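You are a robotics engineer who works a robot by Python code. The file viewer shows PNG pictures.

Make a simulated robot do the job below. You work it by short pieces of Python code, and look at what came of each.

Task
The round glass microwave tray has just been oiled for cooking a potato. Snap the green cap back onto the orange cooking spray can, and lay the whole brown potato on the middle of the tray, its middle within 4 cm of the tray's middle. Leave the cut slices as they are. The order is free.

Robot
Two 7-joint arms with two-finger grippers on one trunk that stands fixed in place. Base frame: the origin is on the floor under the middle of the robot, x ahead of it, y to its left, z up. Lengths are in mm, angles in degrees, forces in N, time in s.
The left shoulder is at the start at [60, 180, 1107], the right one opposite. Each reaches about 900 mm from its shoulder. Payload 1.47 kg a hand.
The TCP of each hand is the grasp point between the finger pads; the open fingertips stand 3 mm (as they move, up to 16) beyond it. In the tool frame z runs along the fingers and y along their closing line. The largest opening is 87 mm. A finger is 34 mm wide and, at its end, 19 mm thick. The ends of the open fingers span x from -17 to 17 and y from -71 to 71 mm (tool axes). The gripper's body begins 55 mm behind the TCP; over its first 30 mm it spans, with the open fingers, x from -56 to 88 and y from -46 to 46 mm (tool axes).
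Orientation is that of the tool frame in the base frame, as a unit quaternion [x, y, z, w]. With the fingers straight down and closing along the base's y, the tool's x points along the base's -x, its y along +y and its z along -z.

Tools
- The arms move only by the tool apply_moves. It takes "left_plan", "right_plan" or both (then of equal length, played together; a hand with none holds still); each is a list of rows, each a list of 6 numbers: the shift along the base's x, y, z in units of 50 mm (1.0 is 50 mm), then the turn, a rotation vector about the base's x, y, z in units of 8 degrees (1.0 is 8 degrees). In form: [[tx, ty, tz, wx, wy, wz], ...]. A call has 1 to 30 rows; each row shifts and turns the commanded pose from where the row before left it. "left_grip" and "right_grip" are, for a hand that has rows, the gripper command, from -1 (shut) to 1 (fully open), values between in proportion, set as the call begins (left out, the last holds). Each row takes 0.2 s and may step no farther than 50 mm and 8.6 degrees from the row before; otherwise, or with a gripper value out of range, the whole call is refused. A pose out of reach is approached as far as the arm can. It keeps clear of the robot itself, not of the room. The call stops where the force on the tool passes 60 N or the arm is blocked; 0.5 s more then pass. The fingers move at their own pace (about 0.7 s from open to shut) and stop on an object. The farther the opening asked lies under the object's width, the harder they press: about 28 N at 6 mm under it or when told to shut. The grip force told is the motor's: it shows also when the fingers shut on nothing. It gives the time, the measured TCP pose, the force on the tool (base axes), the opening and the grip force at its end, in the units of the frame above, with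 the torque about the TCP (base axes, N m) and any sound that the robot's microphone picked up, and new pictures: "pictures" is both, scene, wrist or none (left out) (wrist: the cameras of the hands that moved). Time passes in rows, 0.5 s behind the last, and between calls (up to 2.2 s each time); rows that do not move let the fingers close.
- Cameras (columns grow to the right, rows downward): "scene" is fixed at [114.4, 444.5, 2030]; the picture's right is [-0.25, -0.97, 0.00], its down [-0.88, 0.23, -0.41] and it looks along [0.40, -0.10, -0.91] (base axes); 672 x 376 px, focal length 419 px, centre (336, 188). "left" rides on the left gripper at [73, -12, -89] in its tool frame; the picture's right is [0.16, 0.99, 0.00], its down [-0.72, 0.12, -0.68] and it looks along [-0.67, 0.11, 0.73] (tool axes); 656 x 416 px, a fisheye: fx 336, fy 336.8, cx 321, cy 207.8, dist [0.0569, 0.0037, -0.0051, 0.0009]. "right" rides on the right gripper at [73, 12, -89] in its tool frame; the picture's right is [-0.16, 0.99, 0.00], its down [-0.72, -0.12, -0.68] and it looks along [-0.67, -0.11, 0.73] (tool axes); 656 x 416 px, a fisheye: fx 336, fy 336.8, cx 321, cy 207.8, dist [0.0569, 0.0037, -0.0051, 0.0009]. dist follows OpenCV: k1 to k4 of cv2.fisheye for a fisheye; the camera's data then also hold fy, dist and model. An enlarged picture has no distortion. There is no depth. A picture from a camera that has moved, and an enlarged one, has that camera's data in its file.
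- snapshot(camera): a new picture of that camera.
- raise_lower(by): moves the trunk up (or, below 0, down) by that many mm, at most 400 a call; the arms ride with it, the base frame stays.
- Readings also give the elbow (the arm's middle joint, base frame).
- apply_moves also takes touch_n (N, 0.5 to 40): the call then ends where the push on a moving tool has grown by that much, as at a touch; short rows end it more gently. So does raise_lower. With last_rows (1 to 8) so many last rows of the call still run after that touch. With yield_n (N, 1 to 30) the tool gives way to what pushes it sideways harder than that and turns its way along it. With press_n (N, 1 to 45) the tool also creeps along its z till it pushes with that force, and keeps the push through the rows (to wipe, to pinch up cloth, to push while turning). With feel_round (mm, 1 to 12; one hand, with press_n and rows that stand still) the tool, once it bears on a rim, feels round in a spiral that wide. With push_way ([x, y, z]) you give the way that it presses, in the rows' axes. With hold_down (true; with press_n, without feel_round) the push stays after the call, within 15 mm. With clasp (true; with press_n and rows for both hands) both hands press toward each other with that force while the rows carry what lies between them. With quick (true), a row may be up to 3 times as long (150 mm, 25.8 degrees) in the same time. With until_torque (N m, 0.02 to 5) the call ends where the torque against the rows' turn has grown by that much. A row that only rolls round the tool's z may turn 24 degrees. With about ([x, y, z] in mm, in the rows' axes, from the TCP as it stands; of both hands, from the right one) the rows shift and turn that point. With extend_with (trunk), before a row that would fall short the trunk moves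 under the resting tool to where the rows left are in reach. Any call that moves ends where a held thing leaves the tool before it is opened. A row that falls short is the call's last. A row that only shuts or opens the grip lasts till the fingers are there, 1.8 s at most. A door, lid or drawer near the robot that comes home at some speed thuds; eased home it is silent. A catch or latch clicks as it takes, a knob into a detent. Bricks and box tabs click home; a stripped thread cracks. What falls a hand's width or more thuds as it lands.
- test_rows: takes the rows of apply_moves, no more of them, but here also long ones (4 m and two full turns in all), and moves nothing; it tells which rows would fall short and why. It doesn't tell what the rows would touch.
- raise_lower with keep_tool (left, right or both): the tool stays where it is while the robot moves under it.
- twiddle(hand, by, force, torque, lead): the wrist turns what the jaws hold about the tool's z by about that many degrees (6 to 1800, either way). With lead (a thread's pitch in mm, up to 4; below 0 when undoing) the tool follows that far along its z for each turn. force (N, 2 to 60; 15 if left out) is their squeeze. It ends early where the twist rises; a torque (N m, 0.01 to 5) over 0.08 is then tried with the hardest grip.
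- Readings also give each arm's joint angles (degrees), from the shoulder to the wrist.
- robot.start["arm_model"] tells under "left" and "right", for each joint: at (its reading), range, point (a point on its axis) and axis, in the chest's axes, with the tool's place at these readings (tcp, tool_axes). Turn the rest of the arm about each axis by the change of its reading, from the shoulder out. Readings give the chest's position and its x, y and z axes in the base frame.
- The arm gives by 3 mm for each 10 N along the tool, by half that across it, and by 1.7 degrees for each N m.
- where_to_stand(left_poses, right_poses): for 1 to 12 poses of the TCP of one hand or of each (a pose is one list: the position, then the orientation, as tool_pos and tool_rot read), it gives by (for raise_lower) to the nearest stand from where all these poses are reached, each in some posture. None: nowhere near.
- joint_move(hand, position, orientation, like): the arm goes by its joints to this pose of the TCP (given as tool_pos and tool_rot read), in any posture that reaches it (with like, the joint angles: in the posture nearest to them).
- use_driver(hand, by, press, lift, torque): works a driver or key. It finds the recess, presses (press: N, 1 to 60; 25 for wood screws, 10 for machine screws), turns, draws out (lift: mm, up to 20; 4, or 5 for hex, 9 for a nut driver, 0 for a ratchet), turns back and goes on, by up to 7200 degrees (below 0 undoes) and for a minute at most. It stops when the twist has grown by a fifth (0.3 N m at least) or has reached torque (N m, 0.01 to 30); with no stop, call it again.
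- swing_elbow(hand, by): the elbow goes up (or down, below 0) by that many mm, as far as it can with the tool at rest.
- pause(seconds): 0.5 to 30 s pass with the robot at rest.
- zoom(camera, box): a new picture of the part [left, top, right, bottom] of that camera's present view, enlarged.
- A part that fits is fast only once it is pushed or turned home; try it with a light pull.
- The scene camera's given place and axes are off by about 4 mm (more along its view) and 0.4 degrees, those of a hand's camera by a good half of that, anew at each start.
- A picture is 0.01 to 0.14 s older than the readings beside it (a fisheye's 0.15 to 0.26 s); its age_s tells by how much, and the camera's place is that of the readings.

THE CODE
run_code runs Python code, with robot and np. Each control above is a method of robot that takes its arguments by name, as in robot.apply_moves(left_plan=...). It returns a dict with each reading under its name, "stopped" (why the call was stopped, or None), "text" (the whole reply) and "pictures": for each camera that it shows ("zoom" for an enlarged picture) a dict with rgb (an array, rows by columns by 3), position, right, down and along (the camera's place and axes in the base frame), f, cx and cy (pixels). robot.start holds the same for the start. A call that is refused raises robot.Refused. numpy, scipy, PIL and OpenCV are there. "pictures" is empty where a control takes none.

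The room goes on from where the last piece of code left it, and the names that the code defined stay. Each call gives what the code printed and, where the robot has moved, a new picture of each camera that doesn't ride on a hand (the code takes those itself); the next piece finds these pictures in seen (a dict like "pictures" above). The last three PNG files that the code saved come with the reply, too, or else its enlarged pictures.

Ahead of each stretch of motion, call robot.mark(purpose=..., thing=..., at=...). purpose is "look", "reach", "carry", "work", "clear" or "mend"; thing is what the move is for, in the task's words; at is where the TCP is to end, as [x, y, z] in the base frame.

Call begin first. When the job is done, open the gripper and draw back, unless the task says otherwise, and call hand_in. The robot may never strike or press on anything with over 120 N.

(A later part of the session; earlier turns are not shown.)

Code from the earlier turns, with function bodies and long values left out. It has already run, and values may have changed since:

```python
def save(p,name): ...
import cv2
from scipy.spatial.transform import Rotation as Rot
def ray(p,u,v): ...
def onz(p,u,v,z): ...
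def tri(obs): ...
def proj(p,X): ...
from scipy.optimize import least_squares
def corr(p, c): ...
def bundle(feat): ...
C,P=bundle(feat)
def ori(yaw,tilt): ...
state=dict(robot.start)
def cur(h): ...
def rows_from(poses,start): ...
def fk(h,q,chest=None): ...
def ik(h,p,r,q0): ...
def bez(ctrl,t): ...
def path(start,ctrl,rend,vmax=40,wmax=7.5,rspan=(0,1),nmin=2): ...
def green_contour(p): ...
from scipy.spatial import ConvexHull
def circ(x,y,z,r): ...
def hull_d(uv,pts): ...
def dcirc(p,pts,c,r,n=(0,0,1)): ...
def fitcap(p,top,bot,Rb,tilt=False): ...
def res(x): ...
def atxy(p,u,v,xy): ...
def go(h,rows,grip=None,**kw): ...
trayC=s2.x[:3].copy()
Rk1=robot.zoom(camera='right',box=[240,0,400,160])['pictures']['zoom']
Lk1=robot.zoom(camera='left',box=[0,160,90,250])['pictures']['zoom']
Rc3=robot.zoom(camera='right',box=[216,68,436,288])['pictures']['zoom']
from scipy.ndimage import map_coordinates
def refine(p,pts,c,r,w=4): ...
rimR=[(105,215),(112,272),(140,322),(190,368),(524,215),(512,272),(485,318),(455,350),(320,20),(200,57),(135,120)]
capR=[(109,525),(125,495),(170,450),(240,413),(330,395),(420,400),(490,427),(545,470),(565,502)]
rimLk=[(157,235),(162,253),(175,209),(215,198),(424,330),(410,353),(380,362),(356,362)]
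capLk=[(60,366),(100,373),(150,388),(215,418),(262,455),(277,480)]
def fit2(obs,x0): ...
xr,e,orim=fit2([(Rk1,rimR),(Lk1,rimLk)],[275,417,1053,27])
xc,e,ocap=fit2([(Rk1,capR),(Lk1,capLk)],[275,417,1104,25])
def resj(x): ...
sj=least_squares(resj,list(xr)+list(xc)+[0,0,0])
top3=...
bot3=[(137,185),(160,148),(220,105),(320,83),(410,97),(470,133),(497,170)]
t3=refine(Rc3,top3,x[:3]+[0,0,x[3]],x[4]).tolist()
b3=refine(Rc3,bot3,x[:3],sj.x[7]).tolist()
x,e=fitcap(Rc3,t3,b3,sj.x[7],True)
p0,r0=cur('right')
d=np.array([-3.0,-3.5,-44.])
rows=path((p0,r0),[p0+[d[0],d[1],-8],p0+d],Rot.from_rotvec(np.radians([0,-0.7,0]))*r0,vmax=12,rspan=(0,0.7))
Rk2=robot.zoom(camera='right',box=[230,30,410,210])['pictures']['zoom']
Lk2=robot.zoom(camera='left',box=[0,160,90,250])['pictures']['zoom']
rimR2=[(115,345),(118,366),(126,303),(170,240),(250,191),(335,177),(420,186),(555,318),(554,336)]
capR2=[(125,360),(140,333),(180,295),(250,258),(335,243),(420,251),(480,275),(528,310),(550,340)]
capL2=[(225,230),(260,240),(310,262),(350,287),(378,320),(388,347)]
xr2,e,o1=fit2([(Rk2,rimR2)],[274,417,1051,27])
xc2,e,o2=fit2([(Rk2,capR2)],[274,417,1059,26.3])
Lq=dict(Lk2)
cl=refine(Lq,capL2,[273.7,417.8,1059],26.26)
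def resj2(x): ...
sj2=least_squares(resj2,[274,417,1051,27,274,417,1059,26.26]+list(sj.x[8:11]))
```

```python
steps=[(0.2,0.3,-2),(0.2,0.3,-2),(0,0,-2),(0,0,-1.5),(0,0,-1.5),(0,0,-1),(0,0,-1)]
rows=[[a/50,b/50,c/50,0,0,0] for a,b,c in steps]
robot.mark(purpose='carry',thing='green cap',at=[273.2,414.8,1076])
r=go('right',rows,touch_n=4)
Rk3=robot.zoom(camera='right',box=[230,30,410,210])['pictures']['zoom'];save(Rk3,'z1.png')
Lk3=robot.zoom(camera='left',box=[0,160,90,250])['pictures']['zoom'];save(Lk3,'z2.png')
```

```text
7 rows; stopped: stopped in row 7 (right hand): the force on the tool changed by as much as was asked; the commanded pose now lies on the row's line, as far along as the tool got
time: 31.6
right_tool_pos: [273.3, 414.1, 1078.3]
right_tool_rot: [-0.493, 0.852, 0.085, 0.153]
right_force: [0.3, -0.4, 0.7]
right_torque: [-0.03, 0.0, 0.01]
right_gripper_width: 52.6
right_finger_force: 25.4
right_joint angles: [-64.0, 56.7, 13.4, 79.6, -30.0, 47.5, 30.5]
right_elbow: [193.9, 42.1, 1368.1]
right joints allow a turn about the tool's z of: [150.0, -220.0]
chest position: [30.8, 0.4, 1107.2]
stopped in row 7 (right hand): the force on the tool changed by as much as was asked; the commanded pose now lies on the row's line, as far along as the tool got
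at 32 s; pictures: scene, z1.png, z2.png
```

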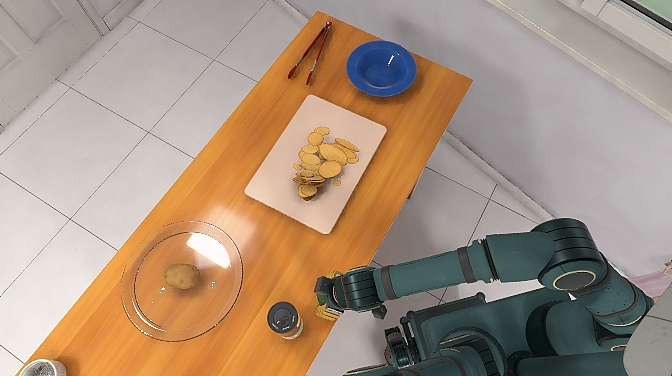

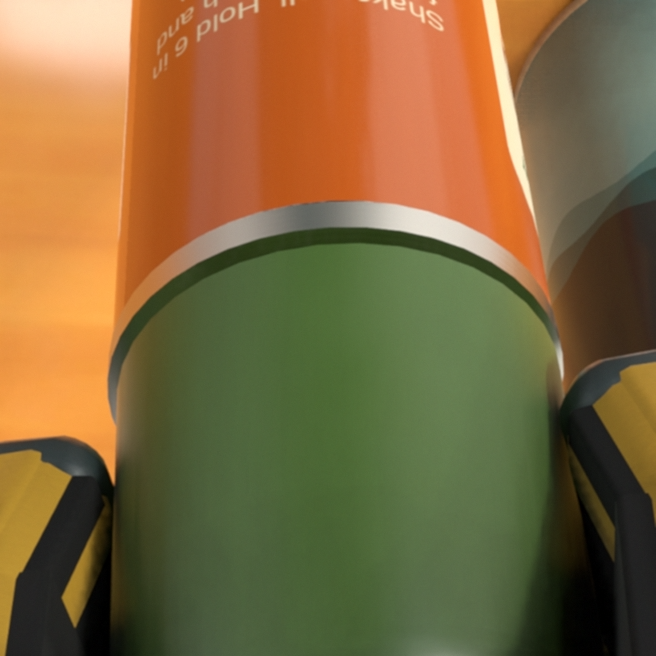

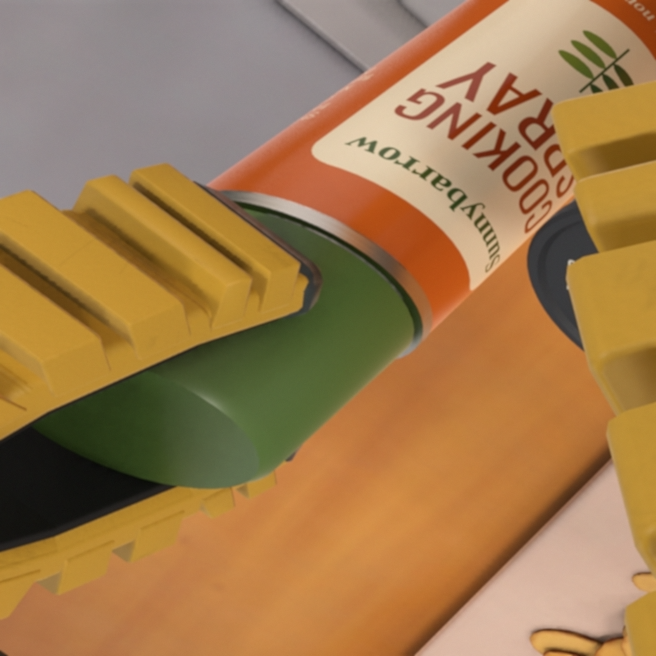

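```python
rows=[[0.08/50,0.2/50,0,0,0,0]]*4+[[0]*6]*4
robot.mark(purpose='work',thing='green cap',at=[273.3,414.4,1076])
r=go('right',rows,press_n=28,push_way=[0,0,-1])
Rk4=robot.zoom(camera='right',box=[230,30,410,210])['pictures']['zoom'];save(Rk4,'z1.png')
Lk4=robot.zoom(camera='left',box=[0,160,90,250])['pictures']['zoom'];save(Lk4,'z2.png')
```

```text
8 rows; stopped: None
time: 33.4
right_tool_pos: [274.3, 414.8, 1077.3]
right_tool_rot: [-0.493, 0.85, 0.09, 0.161]
right_force: [1.3, 0.2, 26.8]
right_mean force: [1.32, -0.13, 26.67]
right_torque: [0.04, -0.04, 0.04]
right_gripper_width: 54.2
right_finger_force: 24.3
right_joint angles: [-64.1, 56.7, 12.9, 80.4, -30.5, 45.7, 31.0]
right_elbow: [195.8, 40.9, 1367.4]
right joints allow a turn about the tool's z of: [140.0, -220.0]
chest position: [30.9, -2.0, 1107.3]
heard: snap
at 33 s; pictures: scene, z1.png, z2.png
```

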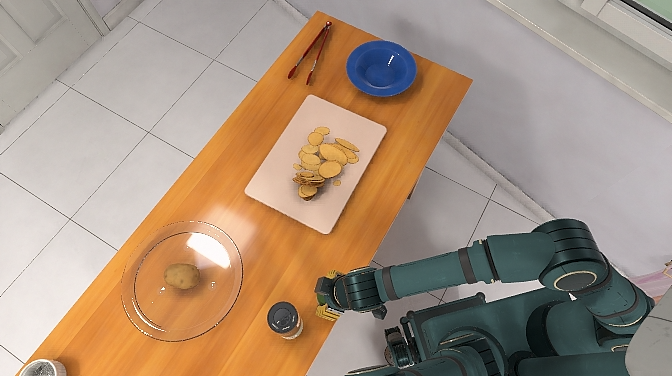

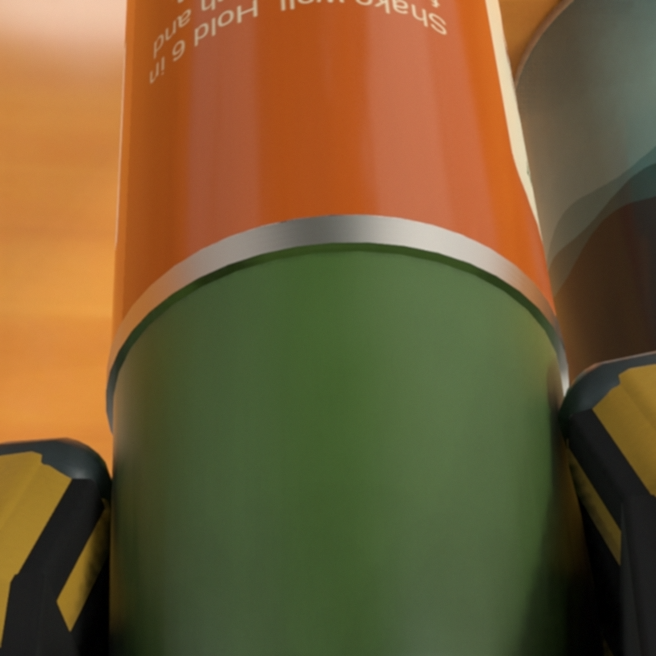

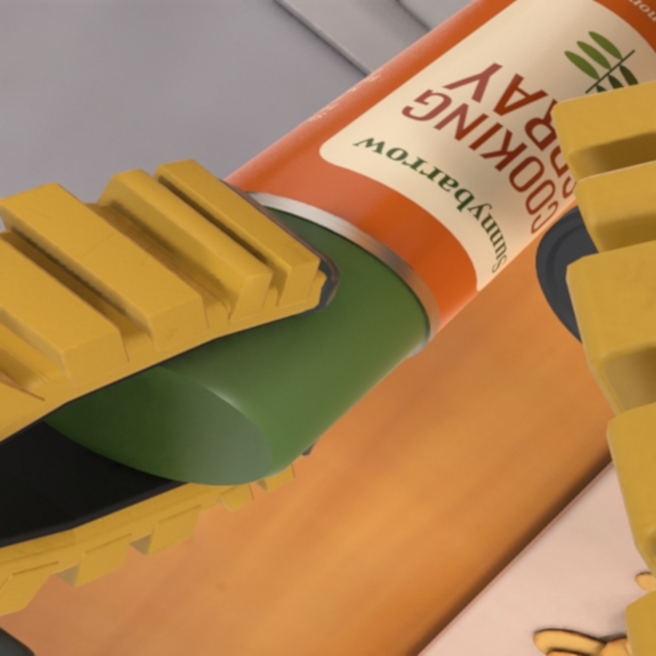

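```python
r=robot.pause(seconds=0.5);state.update({k:v for k,v in r.items() if k!='pictures'});print('\n'.join(l for l in r['text'].split('\n') if not l.startswith('left')))
```

```text
time: 33.9
right_tool_pos: [274.2, 414.8, 1077.2]
right_tool_rot: [-0.493, 0.85, 0.09, 0.161]
right_force: [1.0, -0.5, 27.6]
right_mean force: [1.46, -0.21, 26.79]
right_torque: [0.08, -0.03, 0.04]
right_gripper_width: 54.2
right_finger_force: 24.8
right_joint angles: [-64.1, 56.8, 12.9, 80.5, -30.5, 45.7, 31.0]
right_elbow: [193.8, 40.0, 1369.2]
trunk travel left (down, up): [-107.0, 123.0]
chest position: [30.9, -2.0, 1107.3]
chest axes: [[1.0, 0.0, 0.0006], [0.0, 1.0, 0.0012], [-0.0006, -0.0012, 1.0]]
at 34 s; pictures: scene
```

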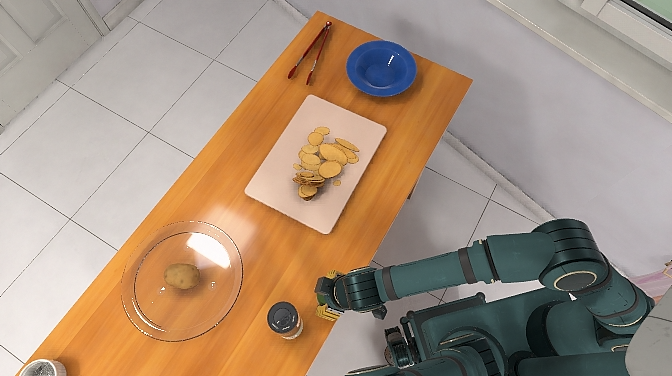

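```python
rows=[[-0.06/50,-0.16/50,2.2/50,0,0,0]]*5+[[0]*6]*3
robot.mark(purpose='work',thing='green cap',at=[273.5,414.3,1080])
r=go('right',rows)
Rk5=robot.zoom(camera='right',box=[230,30,410,210])['pictures']['zoom'];save(Rk5,'z1.png')
Lk5=robot.zoom(camera='left',box=[0,160,90,250])['pictures']['zoom'];save(Lk5,'z2.png')
```

```text
8 rows; stopped: None
time: 35.6
right_tool_pos: [274.3, 414.8, 1077.6]
right_tool_rot: [-0.493, 0.851, 0.089, 0.159]
right_force: [1.1, 0.1, 7.7]
right_mean force: [0.96, 0.71, 7.21]
right_torque: [0.21, -0.06, -0.02]
right_gripper_width: 53.5
right_finger_force: 24.2
right_joint angles: [-64.1, 56.7, 12.9, 80.4, -30.3, 46.1, 30.9]
right_elbow: [195.2, 39.2, 1367.1]
right joints allow a turn about the tool's z of: [150.0, -220.0]
chest position: [30.3, -0.7, 1107.2]
at 36 s; pictures: scene, z1.png, z2.png
```

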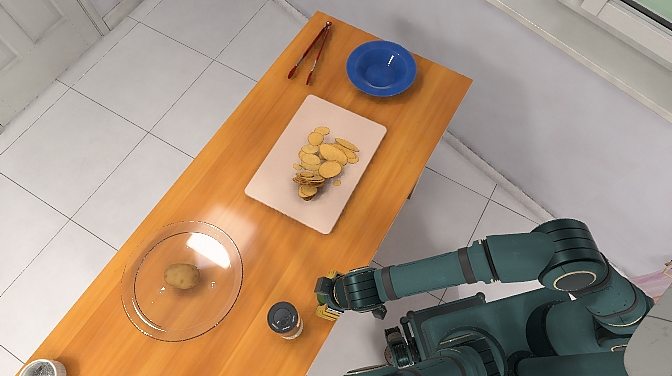

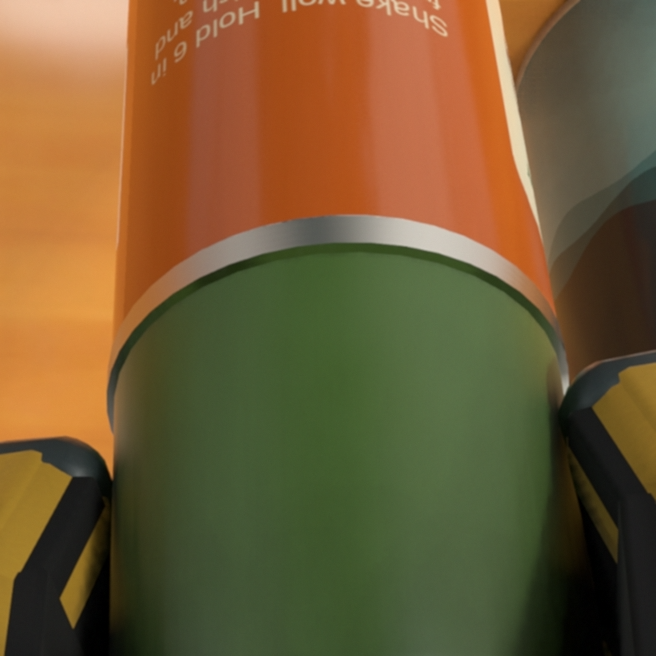

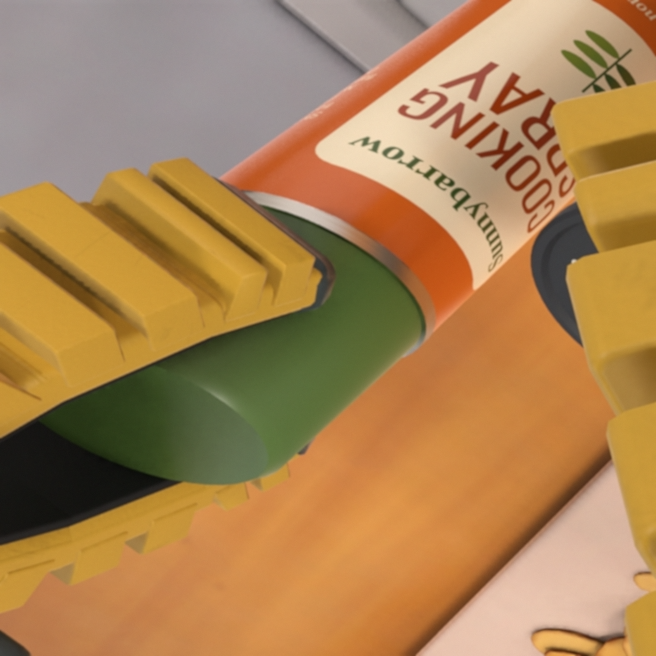

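```python
rows=[[0,0,2.1/50,0.866*0.125/8,-0.5*0.125/8,0]]*4+[[0]*6]*3
robot.mark(purpose='work',thing='green cap',at=[274,414.5,1081])
r=go('right',rows)
Rk6=robot.zoom(camera='right',box=[230,30,410,210])['pictures']['zoom'];save(Rk6,'z1.png')
Lk6=robot.zoom(camera='left',box=[0,160,90,250])['pictures']['zoom'];save(Lk6,'z2.png')
```

```text
7 rows; stopped: None
time: 37.1
right_tool_pos: [273.1, 412.6, 1079.0]
right_tool_rot: [-0.493, 0.852, 0.085, 0.155]
right_force: [-0.4, 0.2, -2.3]
right_mean force: [0.18, 0.03, -2.35]
right_torque: [-0.01, -0.03, 0.02]
right_gripper_width: 53.6
right_finger_force: 25.2
right_joint angles: [-64.2, 56.5, 13.0, 80.1, -30.0, 47.1, 30.6]
right_elbow: [193.6, 39.5, 1367.3]
right joints allow a turn about the tool's z of: [150.0, -220.0]
chest position: [30.5, -0.3, 1107.2]
at 37 s; pictures: scene, z1.png, z2.png
```

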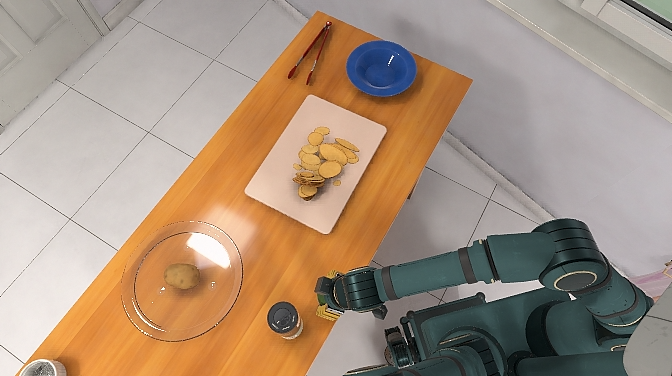

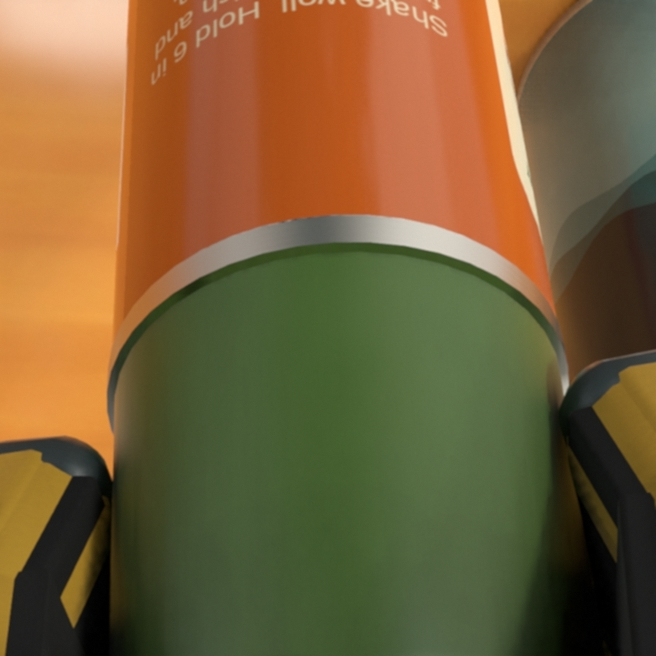

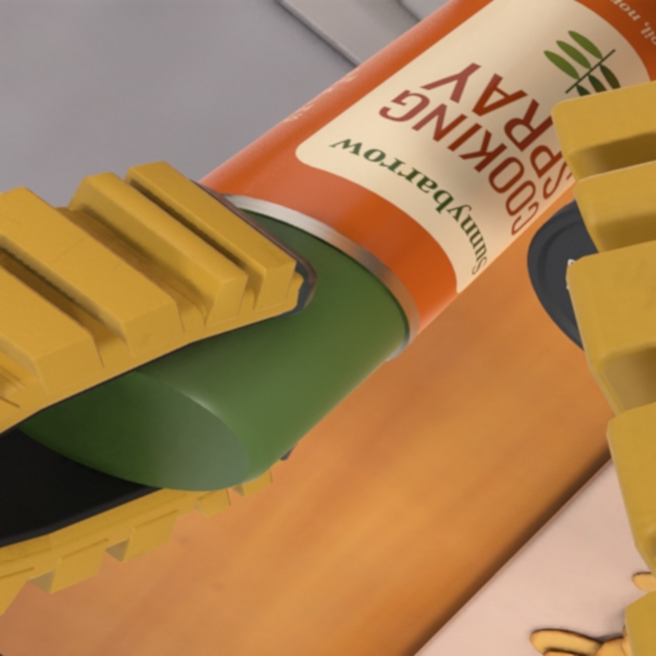

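```python
rows=[[0.6/50,1.0/50,-0.4/50,0.866*0.3/8,-0.5*0.3/8,0]]*2+[[0,0,-1.0/50,0,0,0]]*3+[[0]*6]*2
robot.mark(purpose='carry',thing='orange cooking spray can',at=[274.3,414.6,1077.5])
r=go('right',rows)
Lk7=robot.zoom(camera='left',box=[0,100,150,250])['pictures']['zoom'];save(Lk7,'z2.png')
```

```text
7 rows; stopped: None
time: 38.6
right_tool_pos: [274.8, 414.6, 1077.0]
right_tool_rot: [-0.493, 0.851, 0.089, 0.159]
right_force: [-0.4, 0.1, 2.8]
right_mean force: [-0.07, -0.11, 0.81]
right_torque: [0.04, 0.05, 0.01]
right_gripper_width: 53.6
right_finger_force: 25.0
right_joint angles: [-64.2, 56.7, 12.8, 80.3, -30.2, 46.0, 30.8]
right_elbow: [196.1, 40.0, 1366.9]
right joints allow a turn about the tool's z of: [150.0, -220.0]
chest position: [30.3, -0.5, 1107.2]
at 39 s; pictures: scene, z2.png
```

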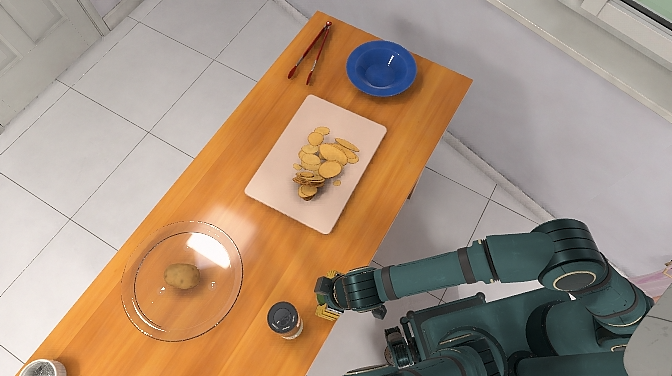

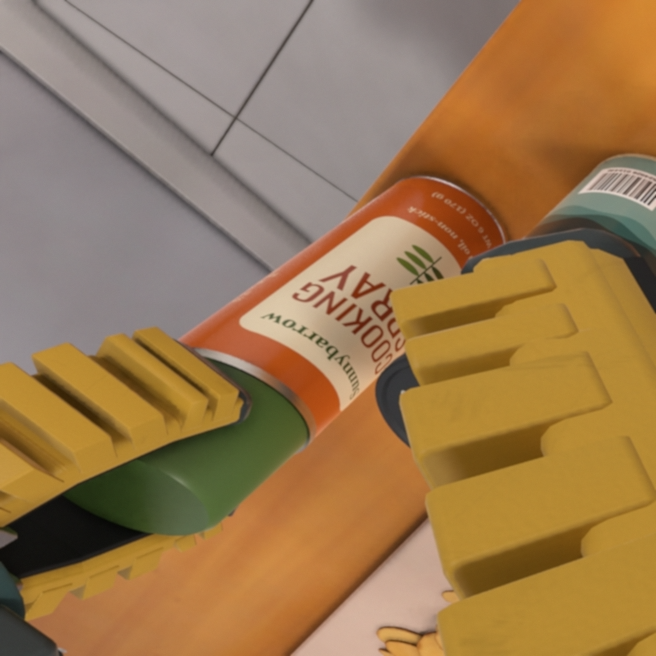

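```python
p0,r0=cur('right')
end=np.array([370,250,1210.])
rows=path((p0,r0),[p0+[-10,-17,110],[290,370,1210],end],ori(48,15),vmax=36,rspan=(0.3,1))
t=robot.test_rows(right_plan=rows)['text'];print(t);assert t.startswith('every row')
print((p0+np.cumsum(np.array(rows)[:,:3],0)*50).round())
robot.mark(purpose='clear',thing='green cap',at=end.tolist())
r=go('right',[[0]*6],1)
assert r['right_gripper_width']>80
r=go('right',rows)
Lk8=robot.zoom(camera='left',box=[0,160,90,250])['pictures']['zoom'];save(Lk8,'z1.png')
St3=robot.zoom(camera='scene',box=[100,210,360,355])['pictures']['zoom'];save(St3,'z2.png')
Sboard1=robot.zoom(camera='scene',box=[220,105,420,217])['pictures']['zoom'];save(Sboard1,'z3.png')
```

```text
every row is in reach
[[ 274.  413. 1086.]
 [ 273.  409. 1110.]
 [ 274.  400. 1142.]
 [ 281.  384. 1171.]
 [ 295.  361. 1192.]
 [ 314.  333. 1203.]
 [ 333.  305. 1208.]
 [ 351.  278. 1210.]
 [ 365.  257. 1210.]
 [ 370.  250. 1210.]]
1 rows; stopped: None
time: 39.4
right_tool_pos: [273.0, 415.1, 1076.2]
right_tool_rot: [-0.492, 0.851, 0.09, 0.161]
right_force: [0.5, 1.2, 0.0]
right_mean force: [-0.09, -0.11, 0.77]
right_torque: [0.0, -0.01, -0.01]
right_gripper_width: 86.9
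right_finger_force: 0.1
right_joint angles: [-64.3, 56.5, 12.6, 80.8, -30.5, 45.5, 31.1]
right_elbow: [190.9, 40.3, 1368.3]
right joints allow a turn about the tool's z of: [150.0, -220.0]
chest position: [30.2, -0.5, 1107.2]
10 rows; stopped: None
time: 41.8
right_tool_pos: [371.0, 251.4, 1207.1]
right_tool_rot: [-0.406, 0.904, 0.054, 0.123]
right_force: [-0.4, 0.0, 0.0]
right_torque: [-0.01, -0.02, 0.02]
right_gripper_width: 86.9
right_finger_force: 0.1
right_joint angles: [-51.1, 35.0, 12.3, 87.1, -22.8, 63.0, 22.6]
right_elbow: [206.0, -98.2, 1432.0]
right joints allow a turn about the tool's z of: [170.0, -220.0]
chest position: [30.4, -0.5, 1107.2]
at 42 s; pictures: scene, z1.png, z2.png, z3.png
```

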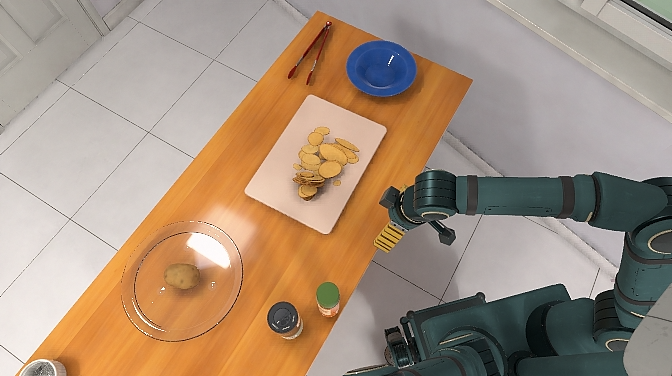

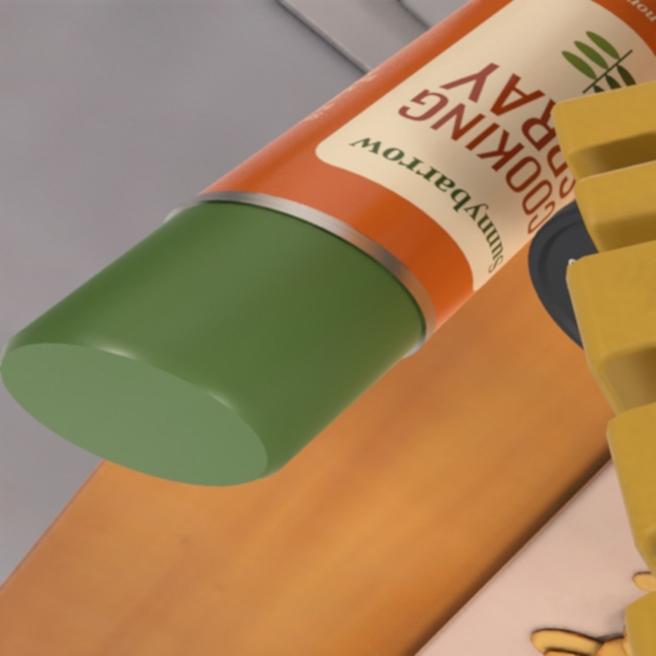

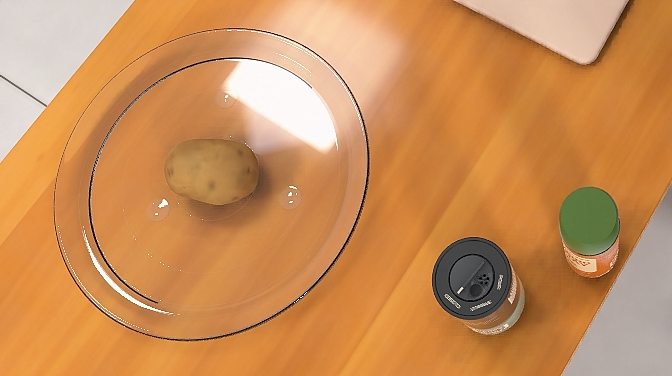

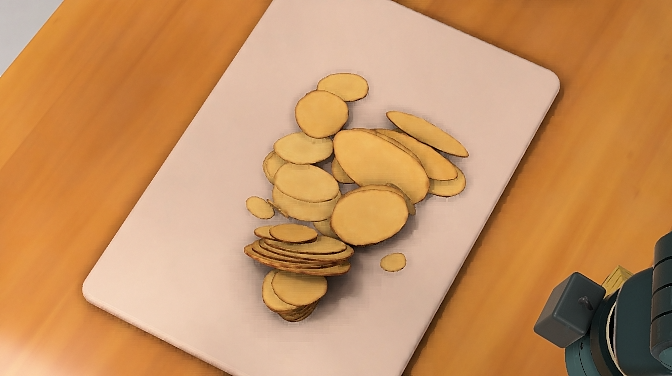

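```python
pp=onz(corr(St3,C['s']),211.5,172,938);print(pp.round(1),trayC.round(1),np.linalg.norm(pp[:2]-trayC[:2]).round(1))
```

```text
[439.3 769.7 938. ] [440.2 772.7 925.2] 3.1
at 42 s; pictures: none, as the robot has not moved
```

Request:
hand_in()

```text
Handed in.
```

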